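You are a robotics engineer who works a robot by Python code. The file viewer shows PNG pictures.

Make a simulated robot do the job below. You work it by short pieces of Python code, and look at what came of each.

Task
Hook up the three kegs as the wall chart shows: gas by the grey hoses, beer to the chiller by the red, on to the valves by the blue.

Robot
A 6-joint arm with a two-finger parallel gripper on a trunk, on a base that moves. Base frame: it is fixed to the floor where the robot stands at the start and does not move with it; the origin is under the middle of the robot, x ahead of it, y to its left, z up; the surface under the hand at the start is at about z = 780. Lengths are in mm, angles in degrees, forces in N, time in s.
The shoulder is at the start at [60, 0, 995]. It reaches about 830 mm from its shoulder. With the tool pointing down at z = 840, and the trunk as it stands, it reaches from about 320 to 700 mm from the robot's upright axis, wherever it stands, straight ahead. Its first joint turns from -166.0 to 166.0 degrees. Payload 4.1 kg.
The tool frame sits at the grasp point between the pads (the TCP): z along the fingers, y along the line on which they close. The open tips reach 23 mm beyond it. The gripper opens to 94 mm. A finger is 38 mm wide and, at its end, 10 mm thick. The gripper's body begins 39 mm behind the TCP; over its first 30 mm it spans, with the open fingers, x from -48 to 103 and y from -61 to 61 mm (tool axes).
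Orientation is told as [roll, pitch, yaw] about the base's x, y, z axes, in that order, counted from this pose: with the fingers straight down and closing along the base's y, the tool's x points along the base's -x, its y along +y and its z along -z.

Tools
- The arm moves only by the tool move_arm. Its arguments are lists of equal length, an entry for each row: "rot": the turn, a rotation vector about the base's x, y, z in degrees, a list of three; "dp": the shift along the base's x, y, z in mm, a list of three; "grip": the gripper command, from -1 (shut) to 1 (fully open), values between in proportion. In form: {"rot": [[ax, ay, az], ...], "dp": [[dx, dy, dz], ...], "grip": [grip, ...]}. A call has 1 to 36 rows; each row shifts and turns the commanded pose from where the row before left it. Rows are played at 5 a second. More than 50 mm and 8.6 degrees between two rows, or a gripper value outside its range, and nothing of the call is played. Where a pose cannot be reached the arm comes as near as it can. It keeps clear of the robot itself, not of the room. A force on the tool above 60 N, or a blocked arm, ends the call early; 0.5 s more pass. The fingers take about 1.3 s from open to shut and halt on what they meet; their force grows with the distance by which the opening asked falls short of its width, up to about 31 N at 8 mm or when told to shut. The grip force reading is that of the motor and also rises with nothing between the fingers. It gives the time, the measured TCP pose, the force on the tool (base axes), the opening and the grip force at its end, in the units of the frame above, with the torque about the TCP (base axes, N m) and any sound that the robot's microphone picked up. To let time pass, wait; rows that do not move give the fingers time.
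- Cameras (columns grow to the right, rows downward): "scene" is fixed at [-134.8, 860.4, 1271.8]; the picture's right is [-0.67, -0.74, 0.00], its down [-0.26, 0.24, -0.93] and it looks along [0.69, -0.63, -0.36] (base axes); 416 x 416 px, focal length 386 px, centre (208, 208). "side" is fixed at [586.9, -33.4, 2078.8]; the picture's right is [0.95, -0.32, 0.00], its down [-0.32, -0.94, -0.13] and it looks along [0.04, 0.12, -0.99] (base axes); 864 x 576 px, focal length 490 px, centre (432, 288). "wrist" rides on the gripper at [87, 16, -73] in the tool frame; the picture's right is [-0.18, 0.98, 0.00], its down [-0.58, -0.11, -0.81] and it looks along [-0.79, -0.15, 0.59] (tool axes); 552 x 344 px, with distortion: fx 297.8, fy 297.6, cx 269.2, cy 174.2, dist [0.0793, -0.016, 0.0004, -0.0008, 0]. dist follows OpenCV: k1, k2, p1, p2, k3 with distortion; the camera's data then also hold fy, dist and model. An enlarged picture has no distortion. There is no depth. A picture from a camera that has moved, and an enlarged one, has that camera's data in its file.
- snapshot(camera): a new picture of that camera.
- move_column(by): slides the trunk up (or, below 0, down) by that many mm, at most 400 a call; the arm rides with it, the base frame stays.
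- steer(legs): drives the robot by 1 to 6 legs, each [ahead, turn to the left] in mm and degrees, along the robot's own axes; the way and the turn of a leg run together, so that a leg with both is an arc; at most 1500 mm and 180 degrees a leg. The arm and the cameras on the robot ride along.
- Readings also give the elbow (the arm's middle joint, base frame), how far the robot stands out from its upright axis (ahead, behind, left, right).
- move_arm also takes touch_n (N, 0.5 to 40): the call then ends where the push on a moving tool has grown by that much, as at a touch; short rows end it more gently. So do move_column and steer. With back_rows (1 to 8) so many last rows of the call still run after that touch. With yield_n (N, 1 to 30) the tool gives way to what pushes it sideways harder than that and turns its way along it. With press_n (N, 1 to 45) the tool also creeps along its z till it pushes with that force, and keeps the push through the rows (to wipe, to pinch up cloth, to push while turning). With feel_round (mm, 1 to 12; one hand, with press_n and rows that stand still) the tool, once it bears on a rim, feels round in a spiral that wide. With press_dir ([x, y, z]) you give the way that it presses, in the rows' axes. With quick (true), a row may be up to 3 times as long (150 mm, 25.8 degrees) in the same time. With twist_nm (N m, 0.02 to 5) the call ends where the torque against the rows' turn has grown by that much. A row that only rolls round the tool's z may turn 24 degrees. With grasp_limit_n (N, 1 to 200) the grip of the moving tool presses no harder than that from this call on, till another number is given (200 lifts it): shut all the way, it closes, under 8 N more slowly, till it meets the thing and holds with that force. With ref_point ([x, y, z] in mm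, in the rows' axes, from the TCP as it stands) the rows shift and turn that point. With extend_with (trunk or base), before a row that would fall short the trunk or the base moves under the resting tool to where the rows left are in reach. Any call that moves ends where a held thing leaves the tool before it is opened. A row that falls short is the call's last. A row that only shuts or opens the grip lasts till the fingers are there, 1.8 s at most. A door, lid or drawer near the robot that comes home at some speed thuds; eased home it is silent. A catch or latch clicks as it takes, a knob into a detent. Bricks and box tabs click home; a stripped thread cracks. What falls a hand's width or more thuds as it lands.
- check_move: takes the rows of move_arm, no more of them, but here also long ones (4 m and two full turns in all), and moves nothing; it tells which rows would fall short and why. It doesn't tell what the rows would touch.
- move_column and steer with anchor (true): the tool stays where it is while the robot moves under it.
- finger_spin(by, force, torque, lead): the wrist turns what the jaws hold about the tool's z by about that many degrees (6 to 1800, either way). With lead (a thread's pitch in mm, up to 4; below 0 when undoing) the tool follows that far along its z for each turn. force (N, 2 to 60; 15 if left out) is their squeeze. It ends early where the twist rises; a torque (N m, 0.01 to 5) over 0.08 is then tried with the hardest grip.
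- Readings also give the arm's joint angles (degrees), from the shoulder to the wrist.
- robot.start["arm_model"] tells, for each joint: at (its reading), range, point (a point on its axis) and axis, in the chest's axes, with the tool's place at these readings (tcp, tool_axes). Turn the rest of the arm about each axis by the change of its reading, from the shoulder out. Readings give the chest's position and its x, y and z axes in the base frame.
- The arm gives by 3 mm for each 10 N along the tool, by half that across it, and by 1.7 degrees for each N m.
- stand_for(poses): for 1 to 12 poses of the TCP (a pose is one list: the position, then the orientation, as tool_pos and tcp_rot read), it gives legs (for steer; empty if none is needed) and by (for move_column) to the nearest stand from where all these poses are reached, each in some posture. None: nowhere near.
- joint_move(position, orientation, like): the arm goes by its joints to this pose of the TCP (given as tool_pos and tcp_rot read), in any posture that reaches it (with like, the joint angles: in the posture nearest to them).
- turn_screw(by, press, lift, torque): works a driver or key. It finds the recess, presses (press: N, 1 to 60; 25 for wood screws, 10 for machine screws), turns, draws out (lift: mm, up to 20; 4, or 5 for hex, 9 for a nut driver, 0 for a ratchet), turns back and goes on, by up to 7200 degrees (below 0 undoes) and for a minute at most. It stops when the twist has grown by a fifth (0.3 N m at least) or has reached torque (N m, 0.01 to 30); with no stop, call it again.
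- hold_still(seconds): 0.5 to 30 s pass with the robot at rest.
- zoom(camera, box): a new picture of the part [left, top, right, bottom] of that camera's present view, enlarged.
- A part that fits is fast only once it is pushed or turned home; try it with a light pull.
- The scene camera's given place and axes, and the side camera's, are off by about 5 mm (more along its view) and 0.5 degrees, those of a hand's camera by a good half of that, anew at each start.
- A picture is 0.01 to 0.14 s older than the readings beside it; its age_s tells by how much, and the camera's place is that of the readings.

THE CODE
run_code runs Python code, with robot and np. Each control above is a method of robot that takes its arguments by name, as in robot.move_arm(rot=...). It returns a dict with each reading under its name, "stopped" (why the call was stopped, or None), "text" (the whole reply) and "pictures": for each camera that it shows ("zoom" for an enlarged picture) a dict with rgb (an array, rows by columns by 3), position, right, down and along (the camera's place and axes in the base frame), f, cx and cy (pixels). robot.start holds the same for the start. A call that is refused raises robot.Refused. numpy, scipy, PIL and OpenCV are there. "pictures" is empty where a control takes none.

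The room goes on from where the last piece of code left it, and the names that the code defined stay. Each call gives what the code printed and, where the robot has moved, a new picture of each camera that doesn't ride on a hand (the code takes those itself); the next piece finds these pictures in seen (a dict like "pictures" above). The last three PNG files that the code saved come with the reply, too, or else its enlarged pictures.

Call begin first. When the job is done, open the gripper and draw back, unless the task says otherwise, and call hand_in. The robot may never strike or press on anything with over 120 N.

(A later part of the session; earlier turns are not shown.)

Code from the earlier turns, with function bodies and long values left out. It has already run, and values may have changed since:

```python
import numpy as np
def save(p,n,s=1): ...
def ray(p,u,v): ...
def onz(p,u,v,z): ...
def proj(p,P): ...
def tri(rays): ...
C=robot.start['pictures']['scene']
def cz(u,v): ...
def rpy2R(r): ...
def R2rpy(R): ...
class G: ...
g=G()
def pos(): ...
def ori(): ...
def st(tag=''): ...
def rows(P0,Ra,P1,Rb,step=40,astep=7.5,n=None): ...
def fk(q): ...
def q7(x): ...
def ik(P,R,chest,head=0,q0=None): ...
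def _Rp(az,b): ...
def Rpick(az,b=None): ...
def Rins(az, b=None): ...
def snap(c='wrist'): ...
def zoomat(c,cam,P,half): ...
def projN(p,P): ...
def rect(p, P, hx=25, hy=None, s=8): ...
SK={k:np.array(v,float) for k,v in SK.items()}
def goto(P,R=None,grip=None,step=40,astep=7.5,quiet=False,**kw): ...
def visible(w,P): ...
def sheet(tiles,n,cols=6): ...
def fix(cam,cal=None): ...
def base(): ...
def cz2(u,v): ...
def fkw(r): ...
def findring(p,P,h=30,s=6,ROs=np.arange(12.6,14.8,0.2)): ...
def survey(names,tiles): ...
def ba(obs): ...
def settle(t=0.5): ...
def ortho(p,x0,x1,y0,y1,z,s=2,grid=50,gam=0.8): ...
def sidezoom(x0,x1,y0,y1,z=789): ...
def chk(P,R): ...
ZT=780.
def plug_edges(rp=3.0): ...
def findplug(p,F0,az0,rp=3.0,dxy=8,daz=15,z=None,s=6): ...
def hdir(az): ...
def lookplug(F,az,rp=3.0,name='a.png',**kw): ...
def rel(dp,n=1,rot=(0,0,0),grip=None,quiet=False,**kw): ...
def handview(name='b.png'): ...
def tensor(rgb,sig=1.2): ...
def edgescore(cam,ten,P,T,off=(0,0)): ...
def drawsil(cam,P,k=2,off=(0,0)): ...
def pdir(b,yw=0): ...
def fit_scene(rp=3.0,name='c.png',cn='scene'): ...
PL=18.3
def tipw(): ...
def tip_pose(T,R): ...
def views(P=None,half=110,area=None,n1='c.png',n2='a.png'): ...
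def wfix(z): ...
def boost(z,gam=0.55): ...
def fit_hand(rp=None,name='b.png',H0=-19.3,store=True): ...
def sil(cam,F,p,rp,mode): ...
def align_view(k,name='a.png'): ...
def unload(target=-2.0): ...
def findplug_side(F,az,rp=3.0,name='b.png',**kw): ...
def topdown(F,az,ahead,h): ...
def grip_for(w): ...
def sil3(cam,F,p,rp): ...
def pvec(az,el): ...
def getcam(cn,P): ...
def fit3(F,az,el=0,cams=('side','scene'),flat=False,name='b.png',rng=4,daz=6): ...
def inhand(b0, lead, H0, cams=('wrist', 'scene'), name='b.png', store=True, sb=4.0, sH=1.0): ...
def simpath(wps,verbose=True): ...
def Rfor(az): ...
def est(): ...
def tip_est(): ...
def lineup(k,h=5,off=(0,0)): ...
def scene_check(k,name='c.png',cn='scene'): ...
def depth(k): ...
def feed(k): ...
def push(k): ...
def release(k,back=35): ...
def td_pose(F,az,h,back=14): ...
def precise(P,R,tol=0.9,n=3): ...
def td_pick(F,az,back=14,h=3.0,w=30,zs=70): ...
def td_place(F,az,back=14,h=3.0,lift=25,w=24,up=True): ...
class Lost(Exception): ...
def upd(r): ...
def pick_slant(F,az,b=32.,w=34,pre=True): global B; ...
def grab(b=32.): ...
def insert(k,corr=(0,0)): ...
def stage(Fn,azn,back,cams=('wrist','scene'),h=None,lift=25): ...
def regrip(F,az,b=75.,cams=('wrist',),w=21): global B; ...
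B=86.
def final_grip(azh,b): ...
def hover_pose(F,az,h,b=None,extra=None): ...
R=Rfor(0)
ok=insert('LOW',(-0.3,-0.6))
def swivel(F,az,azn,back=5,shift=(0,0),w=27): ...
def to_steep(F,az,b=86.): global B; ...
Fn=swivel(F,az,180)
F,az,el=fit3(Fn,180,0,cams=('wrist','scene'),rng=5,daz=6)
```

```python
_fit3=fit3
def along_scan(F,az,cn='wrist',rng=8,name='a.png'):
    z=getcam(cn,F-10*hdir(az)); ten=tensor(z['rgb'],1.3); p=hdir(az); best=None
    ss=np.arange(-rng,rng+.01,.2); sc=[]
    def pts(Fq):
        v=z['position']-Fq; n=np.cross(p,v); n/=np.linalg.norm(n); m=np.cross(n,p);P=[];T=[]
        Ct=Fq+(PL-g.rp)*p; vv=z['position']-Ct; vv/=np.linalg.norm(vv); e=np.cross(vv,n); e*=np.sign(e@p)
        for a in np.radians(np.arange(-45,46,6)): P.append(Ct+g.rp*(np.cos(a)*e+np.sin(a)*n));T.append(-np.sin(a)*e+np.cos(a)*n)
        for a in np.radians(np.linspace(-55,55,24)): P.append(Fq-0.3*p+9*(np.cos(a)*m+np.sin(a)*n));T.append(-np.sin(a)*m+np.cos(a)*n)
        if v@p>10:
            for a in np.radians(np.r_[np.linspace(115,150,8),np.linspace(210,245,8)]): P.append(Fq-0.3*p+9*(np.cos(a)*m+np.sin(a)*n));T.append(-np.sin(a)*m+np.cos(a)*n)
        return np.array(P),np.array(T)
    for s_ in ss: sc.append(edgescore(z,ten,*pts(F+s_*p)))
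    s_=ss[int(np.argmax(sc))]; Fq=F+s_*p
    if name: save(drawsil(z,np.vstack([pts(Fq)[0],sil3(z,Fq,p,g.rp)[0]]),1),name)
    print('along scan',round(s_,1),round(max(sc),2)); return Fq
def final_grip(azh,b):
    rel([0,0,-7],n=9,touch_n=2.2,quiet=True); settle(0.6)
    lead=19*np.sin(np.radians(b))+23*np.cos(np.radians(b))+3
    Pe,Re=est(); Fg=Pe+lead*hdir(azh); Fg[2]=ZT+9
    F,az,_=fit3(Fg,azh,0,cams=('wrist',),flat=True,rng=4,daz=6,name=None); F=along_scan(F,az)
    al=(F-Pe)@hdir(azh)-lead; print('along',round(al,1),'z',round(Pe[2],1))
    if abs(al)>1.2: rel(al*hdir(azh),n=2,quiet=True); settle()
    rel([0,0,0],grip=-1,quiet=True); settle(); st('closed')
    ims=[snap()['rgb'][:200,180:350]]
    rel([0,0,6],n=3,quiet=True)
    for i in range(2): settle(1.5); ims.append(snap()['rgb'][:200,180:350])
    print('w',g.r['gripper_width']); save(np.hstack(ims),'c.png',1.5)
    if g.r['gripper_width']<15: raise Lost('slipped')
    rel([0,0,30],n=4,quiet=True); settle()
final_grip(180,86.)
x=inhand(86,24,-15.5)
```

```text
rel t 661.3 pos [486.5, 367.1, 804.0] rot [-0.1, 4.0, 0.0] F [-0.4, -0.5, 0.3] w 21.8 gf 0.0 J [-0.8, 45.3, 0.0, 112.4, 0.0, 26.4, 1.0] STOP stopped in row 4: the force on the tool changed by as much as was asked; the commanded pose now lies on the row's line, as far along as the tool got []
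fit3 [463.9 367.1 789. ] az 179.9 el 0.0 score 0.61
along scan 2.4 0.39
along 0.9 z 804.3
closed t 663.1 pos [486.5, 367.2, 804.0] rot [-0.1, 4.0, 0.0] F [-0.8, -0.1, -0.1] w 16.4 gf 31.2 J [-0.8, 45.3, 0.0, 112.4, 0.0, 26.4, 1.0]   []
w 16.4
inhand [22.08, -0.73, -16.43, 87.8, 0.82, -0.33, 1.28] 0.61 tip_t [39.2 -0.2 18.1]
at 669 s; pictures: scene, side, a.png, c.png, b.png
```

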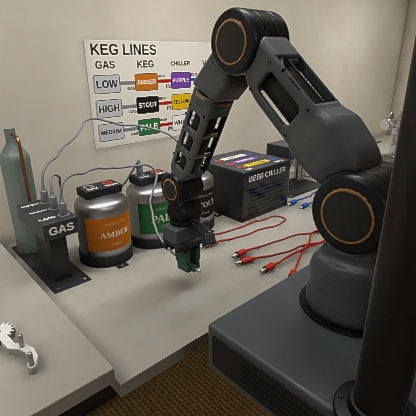

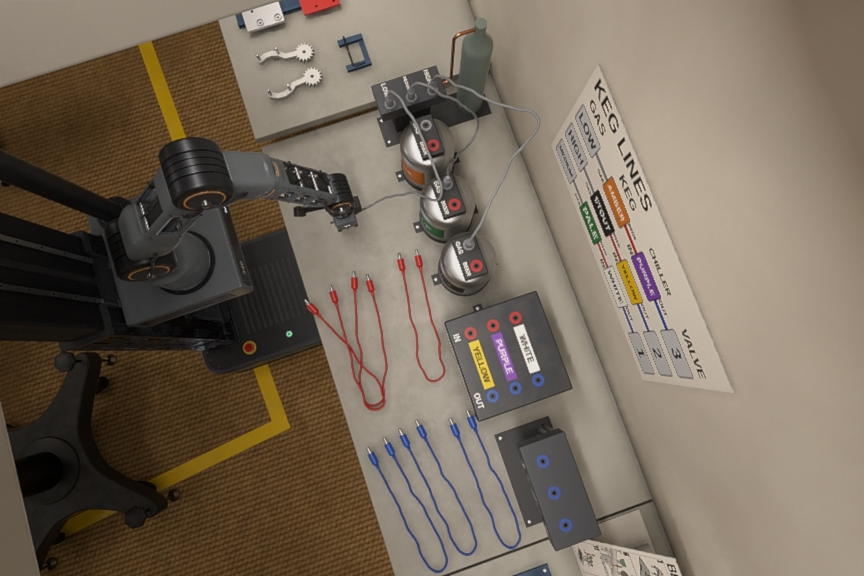

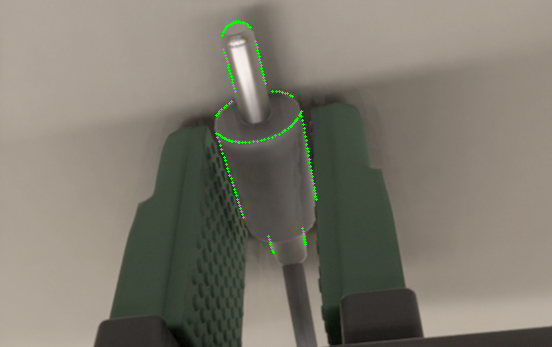

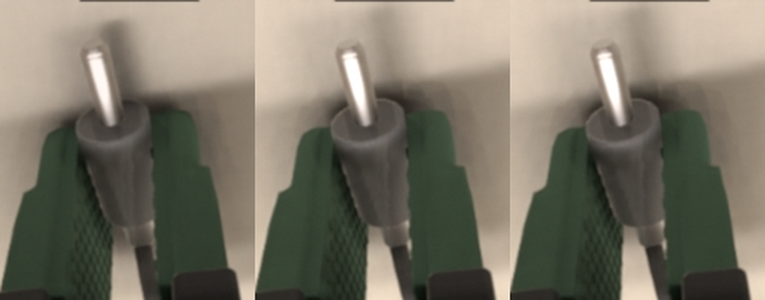

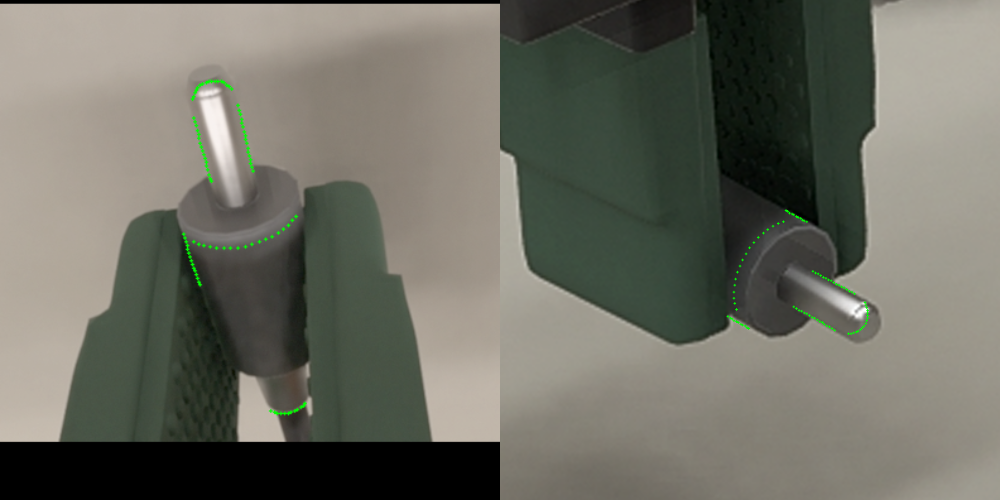

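```python
g.Ft=24.5*pdir(86)-15.5*np.array([np.cos(np.radians(86)),0,-np.sin(np.radians(86))]); g.pt=pdir(86)
R=Rfor(24)
wps=[([440,310,1020],Rins(15,5)),([470,290,1150],Rins(22,50)),([490,310,1300],R),([600,400,1270],R),([680,445,1180],R),tip_pose(SK['Ag']+[0,0,35],R),tip_pose(SK['Ag']+[0,0,-25],R)]
if simpath(wps):
    goto(*wps[0],step=14,astep=5,quiet=True)
    for P,Rr in wps[1:3]: 
        r=goto(P,Rr,step=10,astep=4,quiet=True,touch_n=2.5)
        if r['stopped']: break
settle(); st()
views([700,400,1100],half=110)
```

```text
wp [ 440.  310. 1020.] q [  8.8   5.2   0.  126.6   2.9  43.7 -25.9] maxstep 9 err 0.0 min|j6| 32
  wp [ 470.  290. 1150.] q [ 25.  -12.    0.  131.6  61.8  39.5 -89.8] maxstep 12 err 0.0 min|j6| 36
  wp [ 490.  310. 1300.] q [  26.6  -17.8    0.   127.9  101.1   51.9 -112.5] maxstep 10 err 0.0 min|j6| 43
  wp [ 600.  400. 1270.] q [   4.8   -0.7    0.   116.9  123.8   35.5 -131.6] maxstep 9 err 0.0 min|j6| 35
  wp [ 680.  445. 1180.] q [  -2.1   19.7    0.   107.5  143.4   38.9 -151.6] maxstep 8 err 0.0 min|j6| 36
  wp [ 733.3  464.  1057.8] q [  -4.1   41.1    0.    97.2  152.4   47.5 -162. ] maxstep 7 err 0.0 min|j6| 42
  wp [733.3 464.  997.8] q [  -4.1   48.9    0.    95.7  154.8   53.1 -165.7] maxstep 4 err 0.0 min|j6| 50
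 t 685.0 pos [490.4, 309.5, 1298.0] rot [4.6, -86.1, 19.4] F [0.0, 0.8, -0.4] w 16.4 gf 31.1 J [27.5, -17.8, 0.0, 128.1, 101.3, 52.4, -112.5]   []
at 685 s; pictures: scene, side, c.png
```

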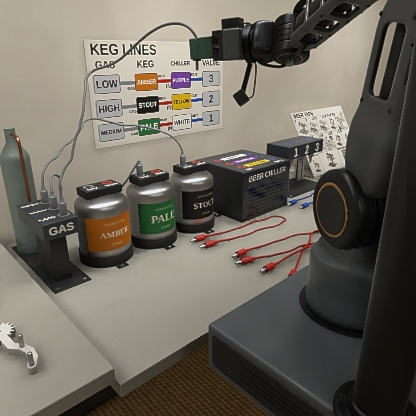

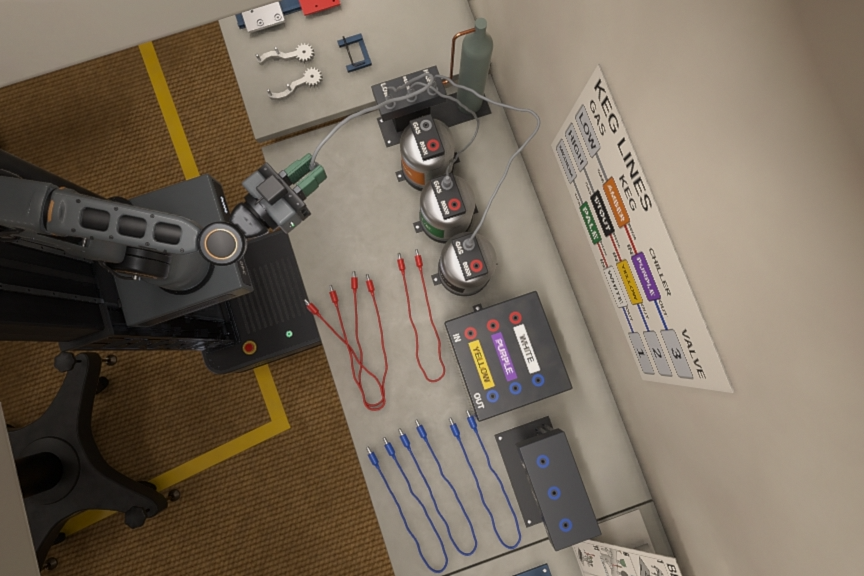

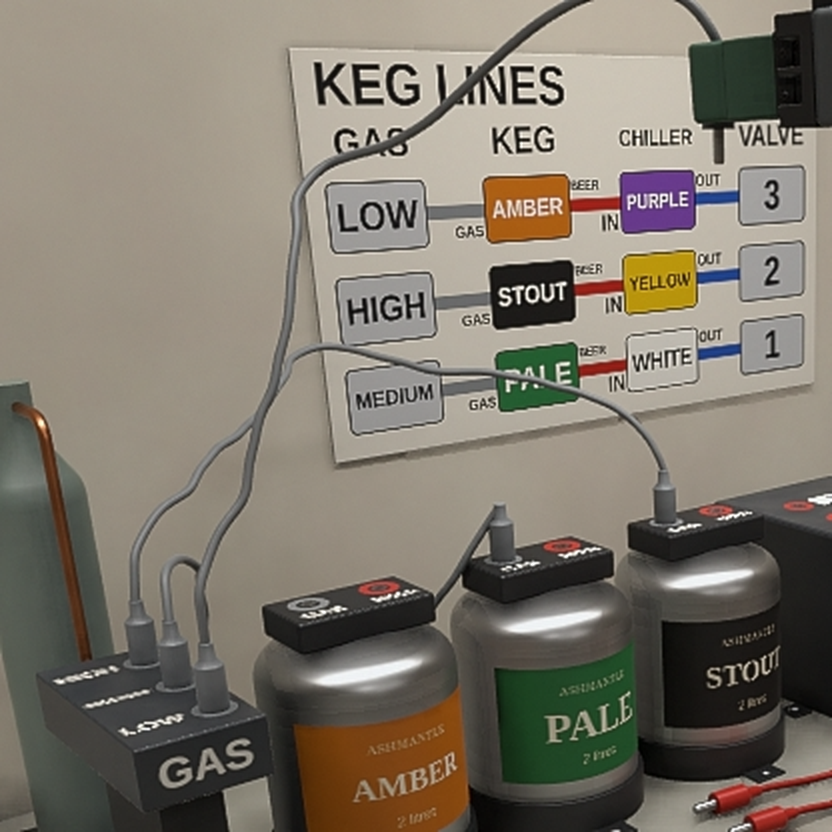

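```python
upd(robot.move_column(by=-110)); settle(); st()
x=inhand(86,24.5,-15.5)
R=Rfor(24)
wps=[([600,380,1160],R),([680,440,1120],R),tip_pose(SK['Ag']+[0,0,35],R),tip_pose(SK['Ag']+[0,0,-25],R)]
if simpath(wps):
    for P,Rr in wps[:3]: goto(P,Rr,step=10,astep=4,quiet=True)
settle(); st()
views([750,450,1060],half=100)
```

```text
t 687.5 pos [488.6, 309.4, 1189.0] rot [4.8, -86.1, 19.1] F [0.1, 1.2, -0.8] w 16.4 gf 31.4 J [27.5, -17.8, 0.0, 128.3, 101.3, 52.5, -112.7]   []
inhand [24.3, -0.39, -15.51, 86.84, -0.01, 0.04, 0.18] 0.74 tip_t [41.5 -0.4 17.9]
  wp [ 600.  380. 1160.] q [   8.1   -0.4    0.   116.9  121.6   38.6 -130.2] maxstep 8 err 0.0 min|j6| 39
  wp [ 680.  440. 1120.] q [  -1.4   15.4    0.   104.5  136.9   34.3 -143.6] maxstep 8 err 0.0 min|j6| 34
  wp [ 733.   464.4 1057.4] q [  -4.2   29.4    0.    95.3  145.2   36.6 -152. ] maxstep 7 err 0.0 min|j6| 36
  wp [733.  464.4 997.4] q [  -4.2   35.3    0.    97.4  150.3   43.3 -158.6] maxstep 4 err 0.0 min|j6| 40
 t 696.4 pos [732.5, 464.1, 1058.0] rot [-2.5, -86.8, 26.7] F [0.4, -0.8, 0.3] w 16.4 gf 30.4 J [-3.7, 29.4, 0.0, 95.1, 144.9, 36.5, -151.8]   []
at 696 s; pictures: scene, side, b.png, c.png
```

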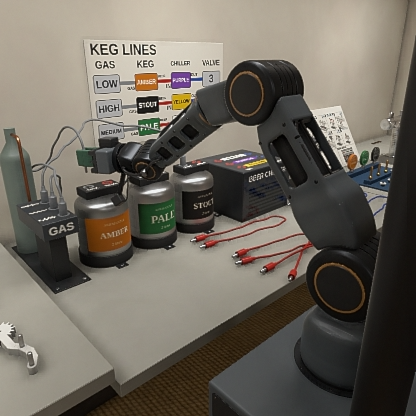

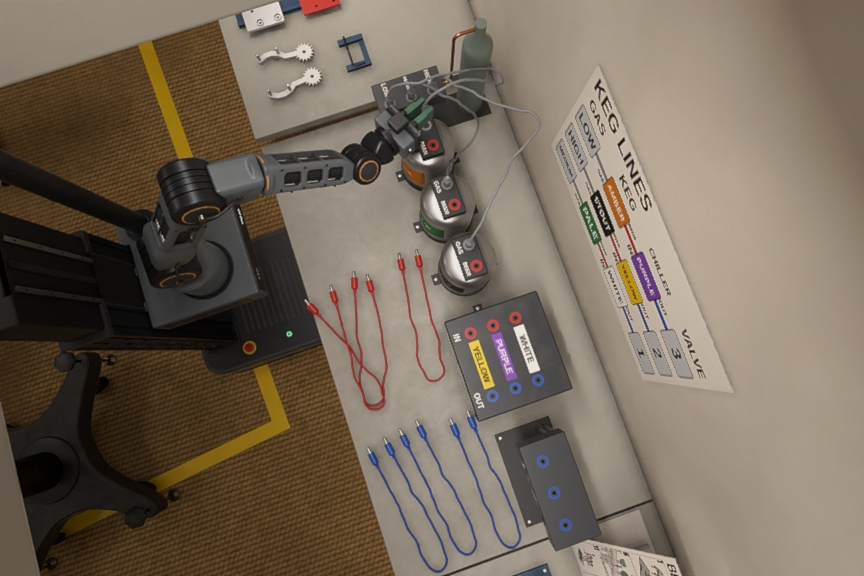

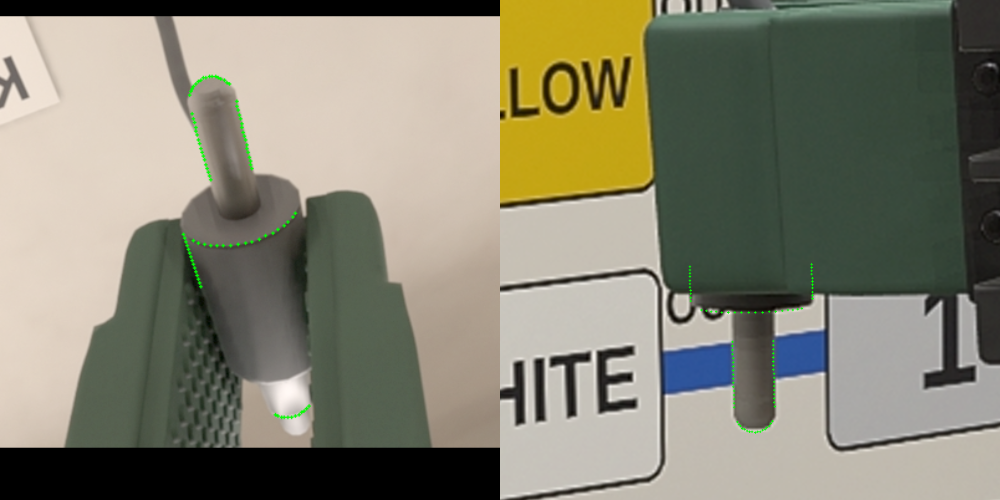

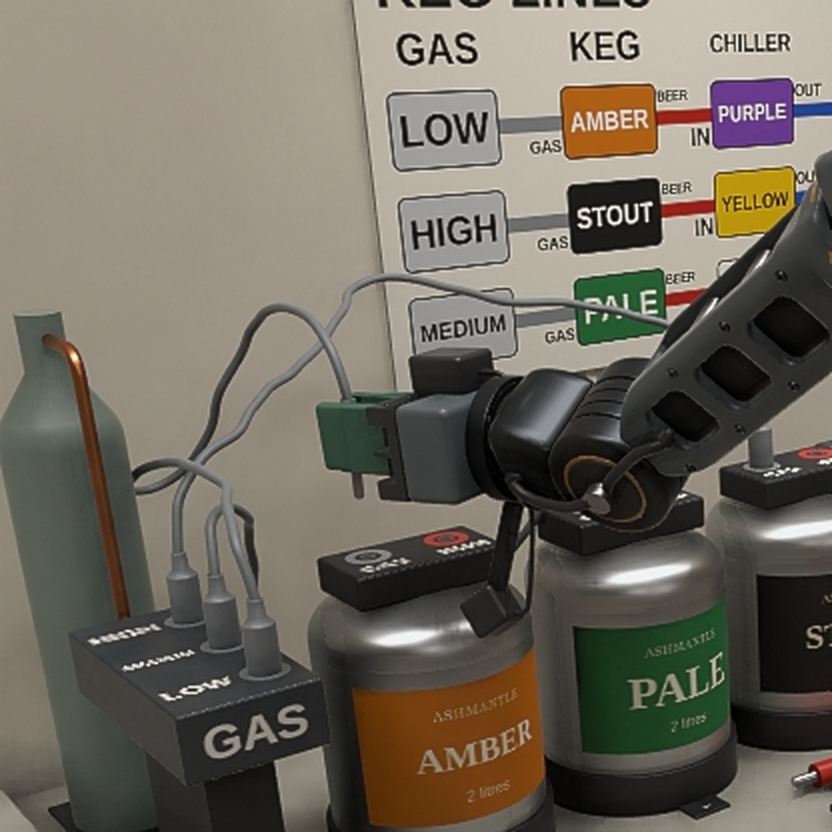

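```python
lineup('Ag'); e=scene_check('Ag','a.png')
if abs(e[0])<1.6:
    d=SK['Ag']-C['position']; rt=np.array([d[1],-d[0]]); rt/=np.linalg.norm(rt)
    ok=insert('Ag',0.7*e[0]*rt)
    if ok:
        release('Ag'); rel([-70,-25,40],n=5)
views([750,450,1000],half=80)
```

```text
lineup err [  1.    0.9 -30.5]
  lineup err [-0.7 -0.3  0.9]
  lineup err [0.1 0.5 0.3]
scene: socket minus tip (right,down) mm [0.7 1.6] ring 0.71 pin 0.85
entry 2.5 [0.3, 0.7, -0.8]
   d 5.0 [0.1, 0.2, 0.7];   d 5.8 [-1.4, 2.1, 1.1];   d 8.1 [-1.7, 1.5, 4.1];   d 9.7 [-1.5, -1.3, 4.0];   d 12.7 [0.0, 0.2, 2.3];   d 13.3 [-1.9, -0.2, 6.3];   d 13.5 [-1.8, -0.6, 5.3];   d 14.7 [-1.0, 0.2, 8.6];   d 15.1 [-0.6, -1.2, 11.4];   d 14.9 [-1.1, -1.9, 13.0];   d 15.2 [-1.8, -0.3, 14.3];   d 18.1 [0.3, 0.3, 11.7];   d 18.1 [0.4, 1.1, 11.8];   d 18.2 [-0.1, 0.0, 14.6];
snap True depth 18.2
pull [1.4, -1.5, -2.3] tip [748.4 470.9 962. ]
depth under pull 18.5
released t 726.7 pos [689.4, 445.6, 1025.4] rot [3.2, -86.6, 20.8] F [-0.5, 0.4, -0.2] w 31.8 gf 0.1 J [-1.6, 25.8, 0.0, 107.6, 147.6, 44.5, -156.9]   []
rel t 728.1 pos [618.8, 420.2, 1062.1] rot [3.3, -86.5, 20.6] F [-0.1, 0.5, -0.3] w 31.8 gf 0.0 J [2.0, 11.1, 0.0, 121.5, 142.6, 45.3, -153.1]   []
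at 728 s; pictures: scene, side, a.png, c.png
```

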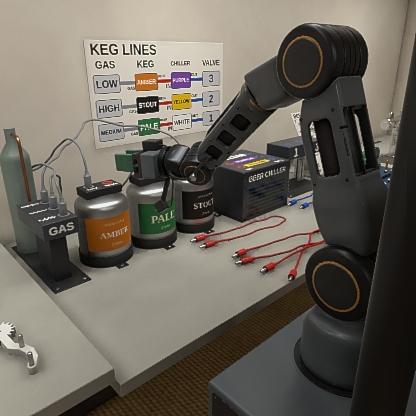

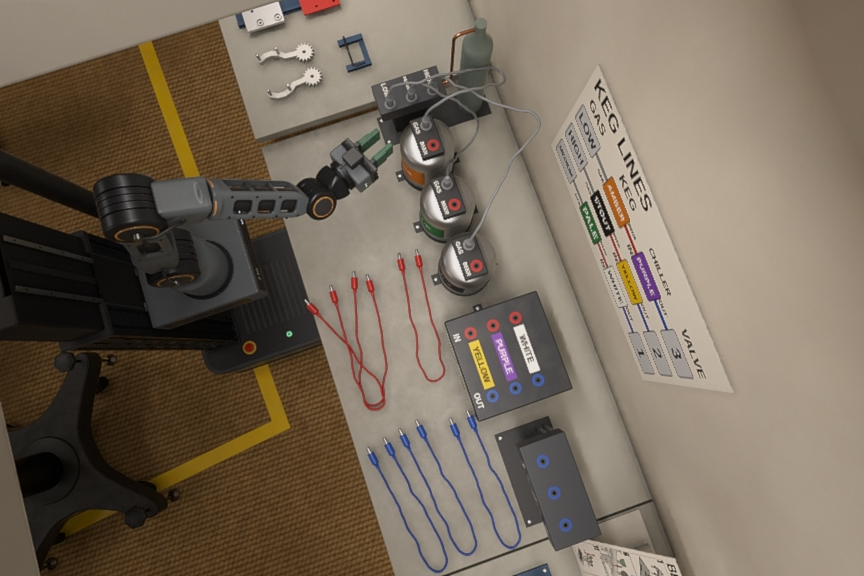

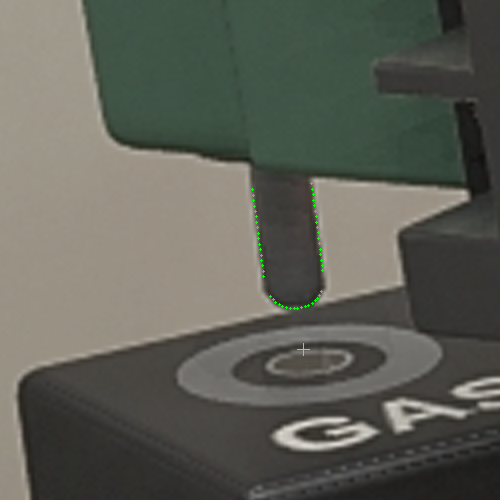

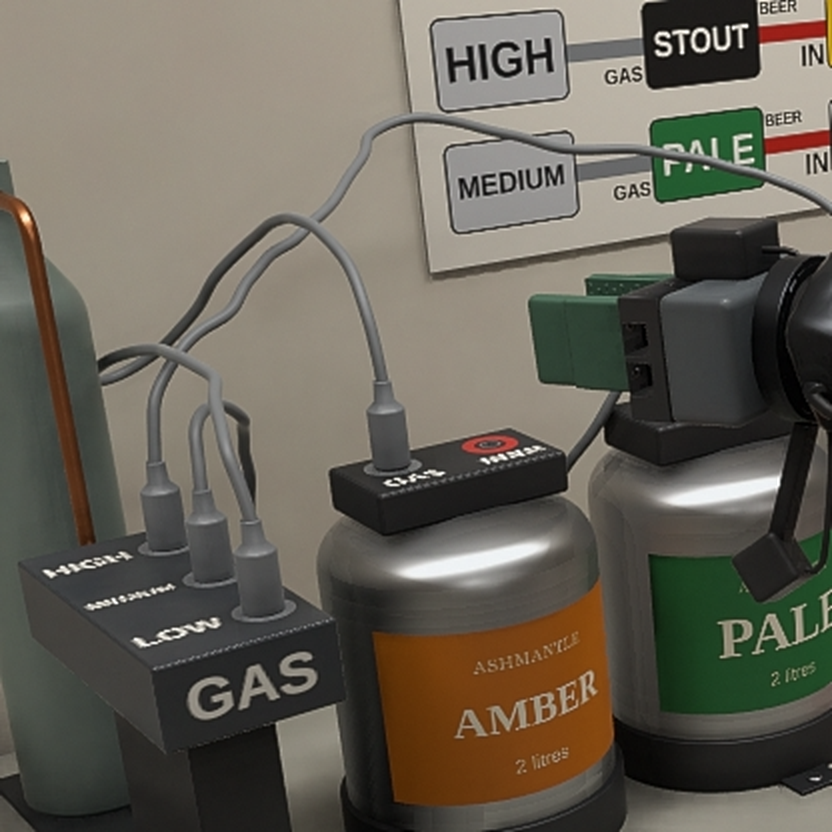

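```python
wps=[([520,330,1080],Rins(24,60)),([460,340,1100],Rins(10,10)),([420,360,1100],rpy2R([0,0,0]))]
if simpath(wps):
    for P,Rr in wps: goto(P,Rr,step=22,astep=6,quiet=True)
upd(robot.move_column(by=110))
r=upd(robot.steer(legs=[[-75,0],[0,-90],[250,0],[0,90]])); st(); print(base())
r=upd(robot.steer(legs=[[75,0]])); st(); print(base())
goto([430,400,1150],rpy2R([0,0,30]),step=30,quiet=True); settle()
save(ortho(sidezoom(290,680,-170,260),290,680,-170,260,785,s=2.6),'a.png')
save(boost(zoomat('scene',C,[420,40,785],40),.8),'c.png',2)
```

```text
wp [ 520.  330. 1080.] q [ 17.2  -8.8   0.  125.9  75.4  36.2 -95.8] maxstep 25 err 0.0 min|j6| 34
  wp [ 460.  340. 1100.] q [  3.9  -6.1   0.  104.9   2.5  71.5 -14.6] maxstep 22 err 0.0 min|j6| 36
  wp [ 420.  360. 1100.] q [ -0.4  -8.1   0.  106.4  -0.   81.7   0.3] maxstep 8 err 0.0 min|j6| 77
 t 746.6 pos [349.0, 116.5, 1209.3] rot [-0.1, 0.4, 1.8] F [0.4, -0.4, -0.3] w 31.8 gf 0.1 J [0.3, -7.6, 0.0, 105.9, -0.1, 81.9, -0.4]   []
[-41.4, 105.4, 1.6]
 t 748.0 pos [425.1, 118.0, 1209.9] rot [-0.1, 0.4, 1.8] F [1.1, 0.9, 0.0] w 31.8 gf 0.1 J [0.3, -7.6, 0.0, 106.0, -0.1, 81.9, -0.4]   []
[34.9, 108.9, 1.6]
at 751 s; pictures: scene, side, a.png, c.png
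```

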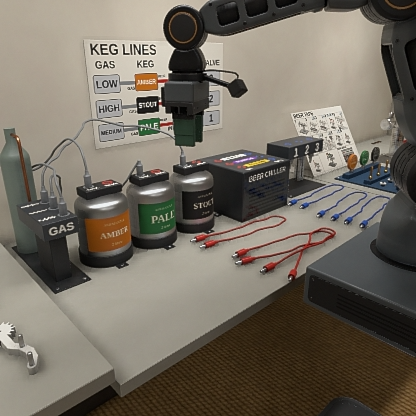

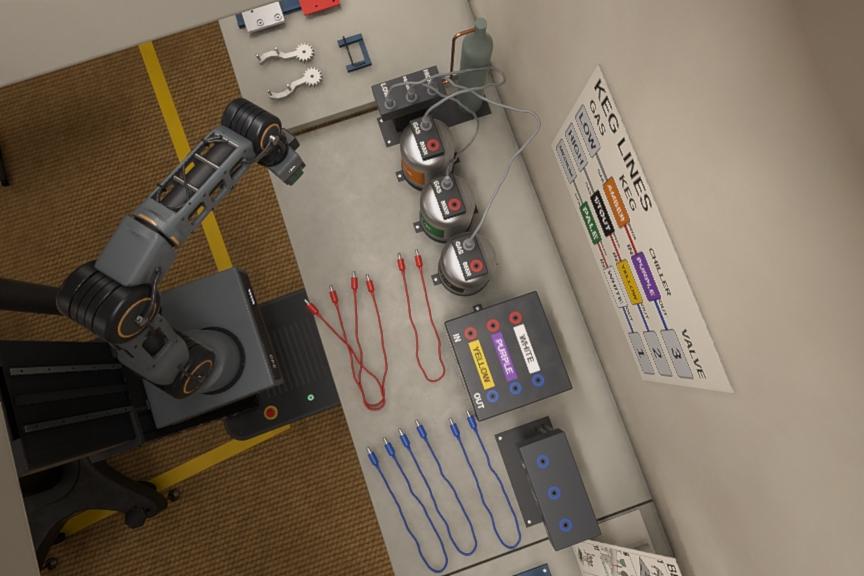

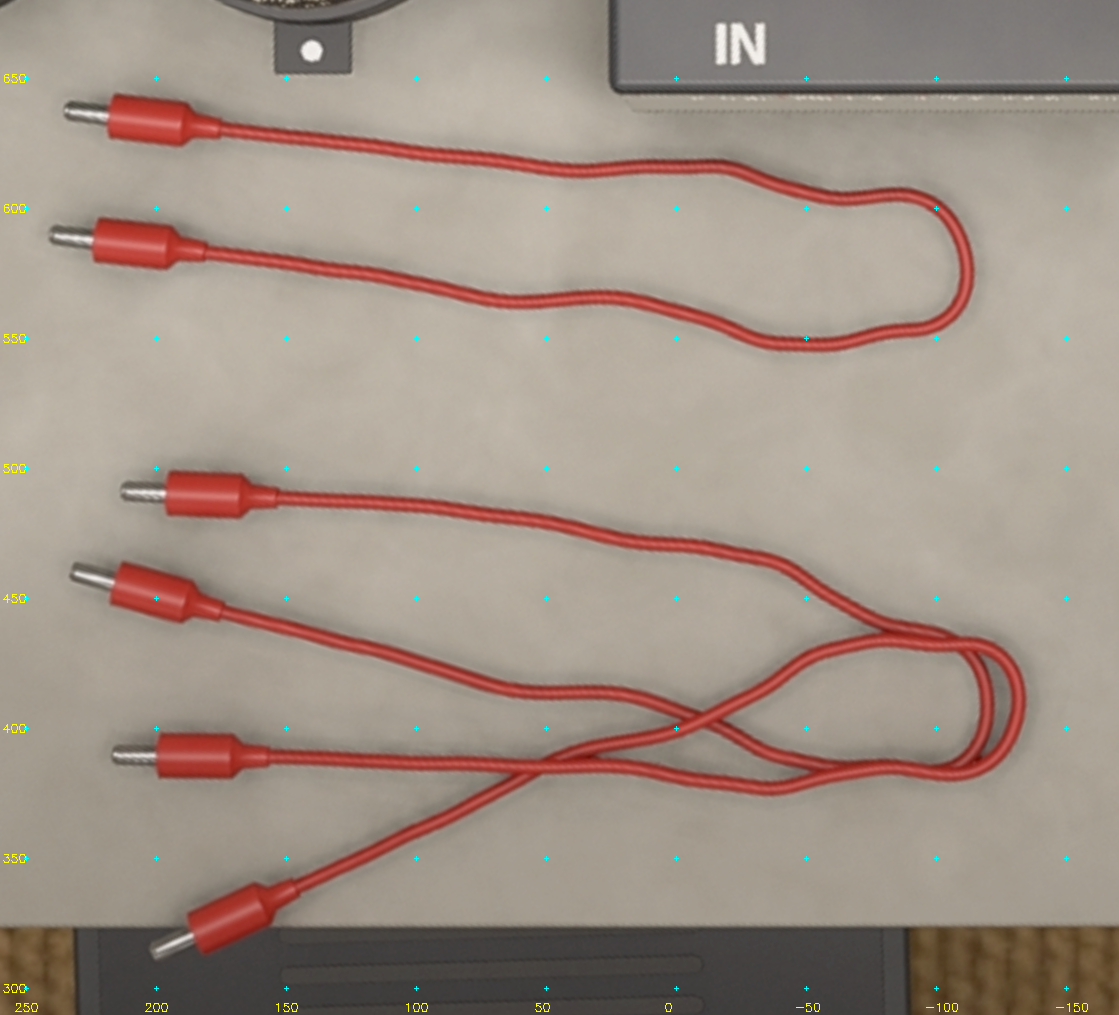

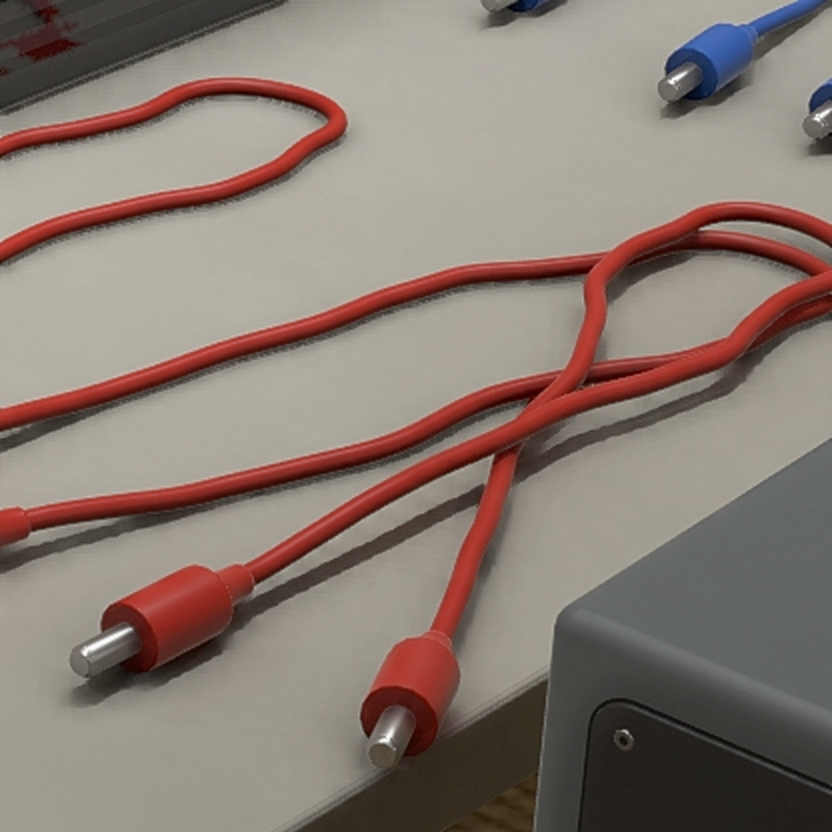

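```python
g.rp=4.0
F,az,_=fit3([589,221,789],83,flat=True,name='b.png',cams=('side',))
wps=[([480,200,1000],Rpick(130,80)),([540,170,930],Rpick(az,45)),hover_pose(F,az,50,32)]
if simpath(wps):
    for w_ in wps[:2]: goto(*w_,step=25,quiet=True)
    goto(*wps[2],step=20,grip=grip_for(34)); settle()
    F,az,_=fit3(F,az,0,cams=('wrist',),flat=True,rng=3,daz=4,name='a.png')
    save(ortho(getcam('wrist',F),int(F[0])-25,int(F[0])+25,int(F[1])-55,int(F[1])+25,789,s=12,grid=5,gam=1),'c.png')
```

```text
fit3 [588.1 222.6 789. ] az 83.4 el 0.0 score 0.84
  wp [ 480.  200. 1000.] q [ -7.4  18.8   0.  112.4  10.5  54.4  52.4] maxstep 5 err 0.0 min|j6| 54
  wp [540. 170. 930.] q [ 10.3  37.1   0.  108.4  59.2  55.4  43.4] maxstep 7 err 0.0 min|j6| 54
  wp [584.4 191.  858.3] q [10.  56.7  0.  93.5 71.3 63.5 33.7] maxstep 10 err 0.0 min|j6| 59
goto t 757.4 pos [583.9, 192.5, 857.6] rot [0.5, 57.7, -96.0] F [0.0, -0.7, -0.8] w 33.6 gf 0.1 J [9.8, 56.5, 0.0, 93.9, 71.4, 63.0, 33.3]   []
fit3 [587.1 222.  789. ] az 83.8 el 0.0 score 0.8
at 758 s; pictures: scene, side, b.png, a.png, c.png
```

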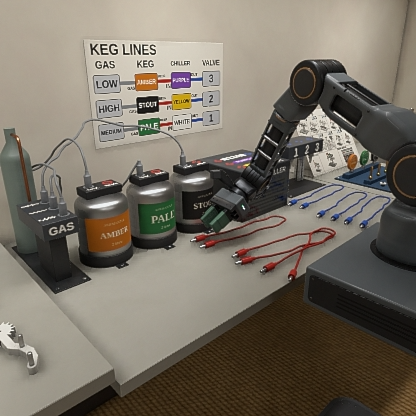

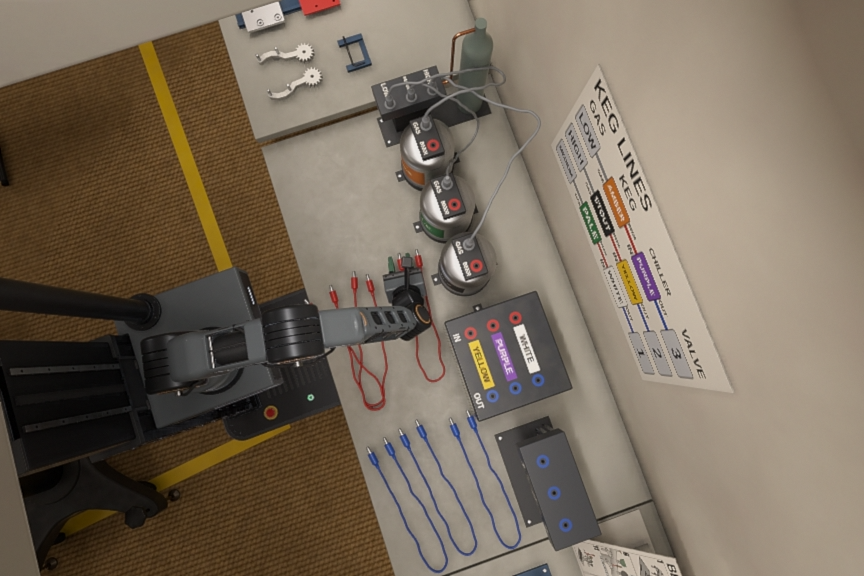

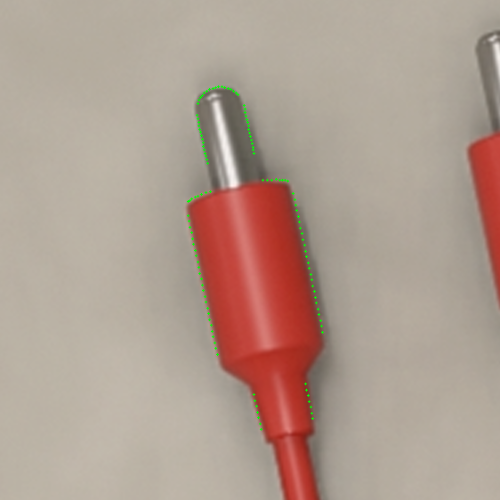

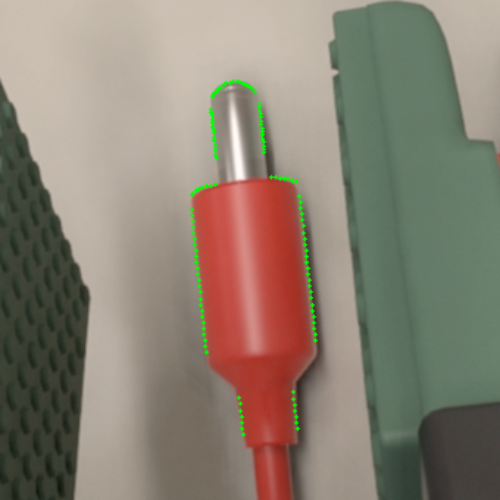

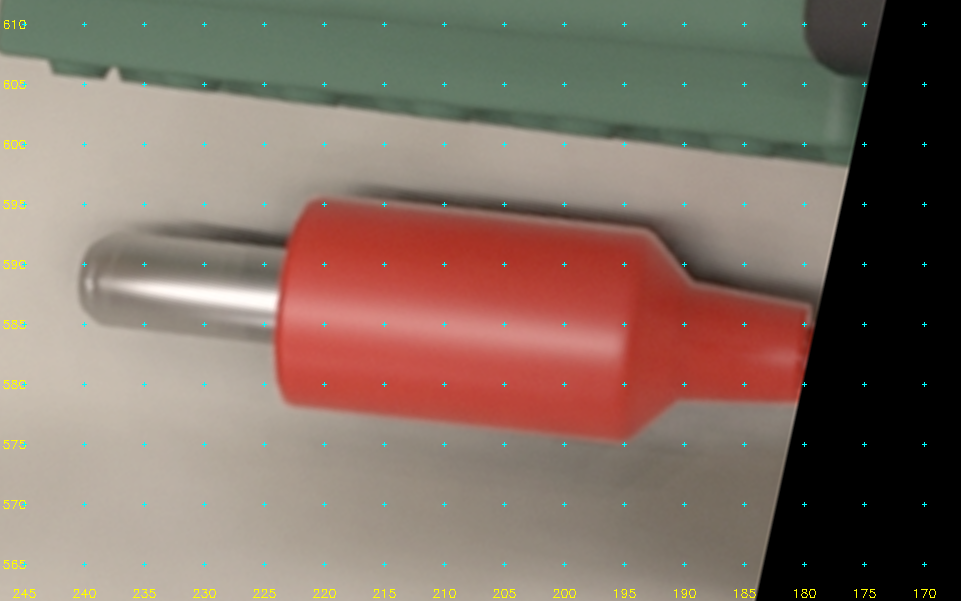

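```python
F,az=pick_slant(F,az,w=32)
grab()
x=inhand(32,31.8,-19.3)
```

```text
fit3 [586.5 222.3 789. ] az 83.7 el 0.0 score 0.79
fit3 [586.6 221.8 789. ] az 83.7 el 0.0 score 0.8
rel t 767.0 pos [582.3, 190.8, 808.9] rot [0.1, 58.4, -96.5] F [0.4, -0.2, 0.2] w 31.7 gf 0.4 J [10.1, 64.4, 0.0, 89.5, 73.1, 62.8, 29.6] STOP stopped in row 15: the force on the tool changed by as much as was asked; the commanded pose now lies on the row's line, as far along as the tool got []
down t 767.6 pos [582.3, 190.9, 808.9] rot [0.0, 58.3, -96.4] F [0.1, -0.4, 0.9] w 31.7 gf 0.5 J [10.1, 64.4, 0.0, 89.5, 73.1, 62.8, 29.6]   []
closed t 769.3 pos [582.6, 190.8, 809.1] rot [0.3, 58.2, -96.0] F [-0.6, 0.5, -0.3] w 16.7 gf 30.8 J [10.1, 64.3, 0.0, 89.6, 73.1, 62.6, 29.5]   []
inhand [32.58, 0.08, -19.61, 32.97, -0.44, -0.44, 0.26] 0.76 tip_t [10.9 -0.2 53.2]
at 772 s; pictures: scene, side, a.png, b.png
```

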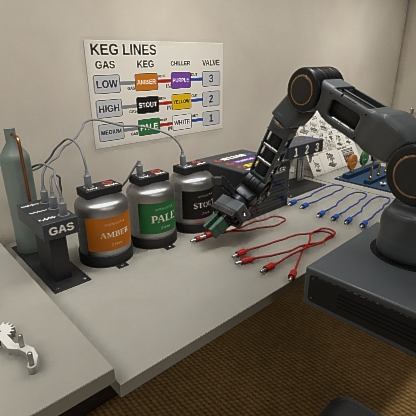

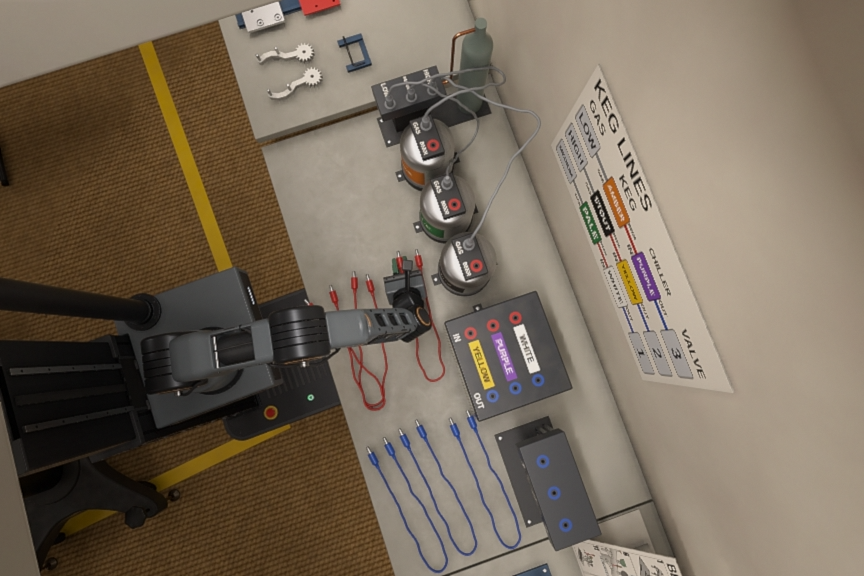

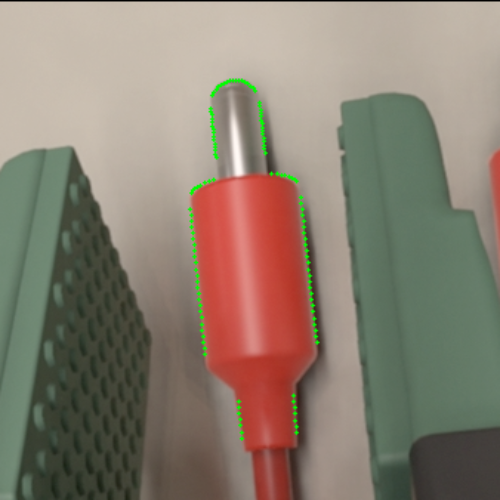

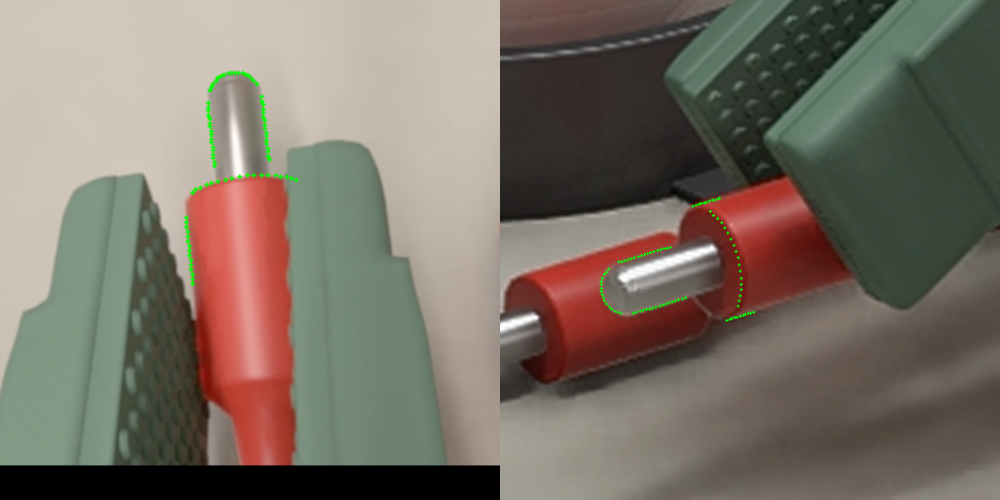

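```python
R=Rfor(0)
wps=[([560,280,890],ori()),([540,400,980],ori()),([530,430,1040],R)]
if simpath(wps):
    for P,Rr in wps: goto(P,Rr,step=14,astep=5,quiet=True)
settle(); st()
views([580,300,880],area=(320,860,-100,600))
```

```text
wp [560. 280. 890.] q [ -0.7  49.    0.  102.7  80.8  58.3  33.2] maxstep 6 err 0.0 min|j6| 58
  wp [540. 400. 980.] q [-16.2  36.5   0.  105.1  86.   51.   46.6] maxstep 5 err 0.0 min|j6| 51
  wp [ 530.  430. 1040.] q [-41.3  25.7   0.   99.1 -38.6  35.9  70.9] maxstep 9 err 0.0 min|j6| 36
 t 782.5 pos [532.3, 428.9, 1038.3] rot [0.5, -33.0, -0.2] F [-0.3, 0.9, -0.8] w 16.0 gf 30.9 J [-41.1, 26.0, 0.0, 99.0, -38.8, 35.6, 70.9]   []
at 783 s; pictures: scene, side, c.png, a.png
```

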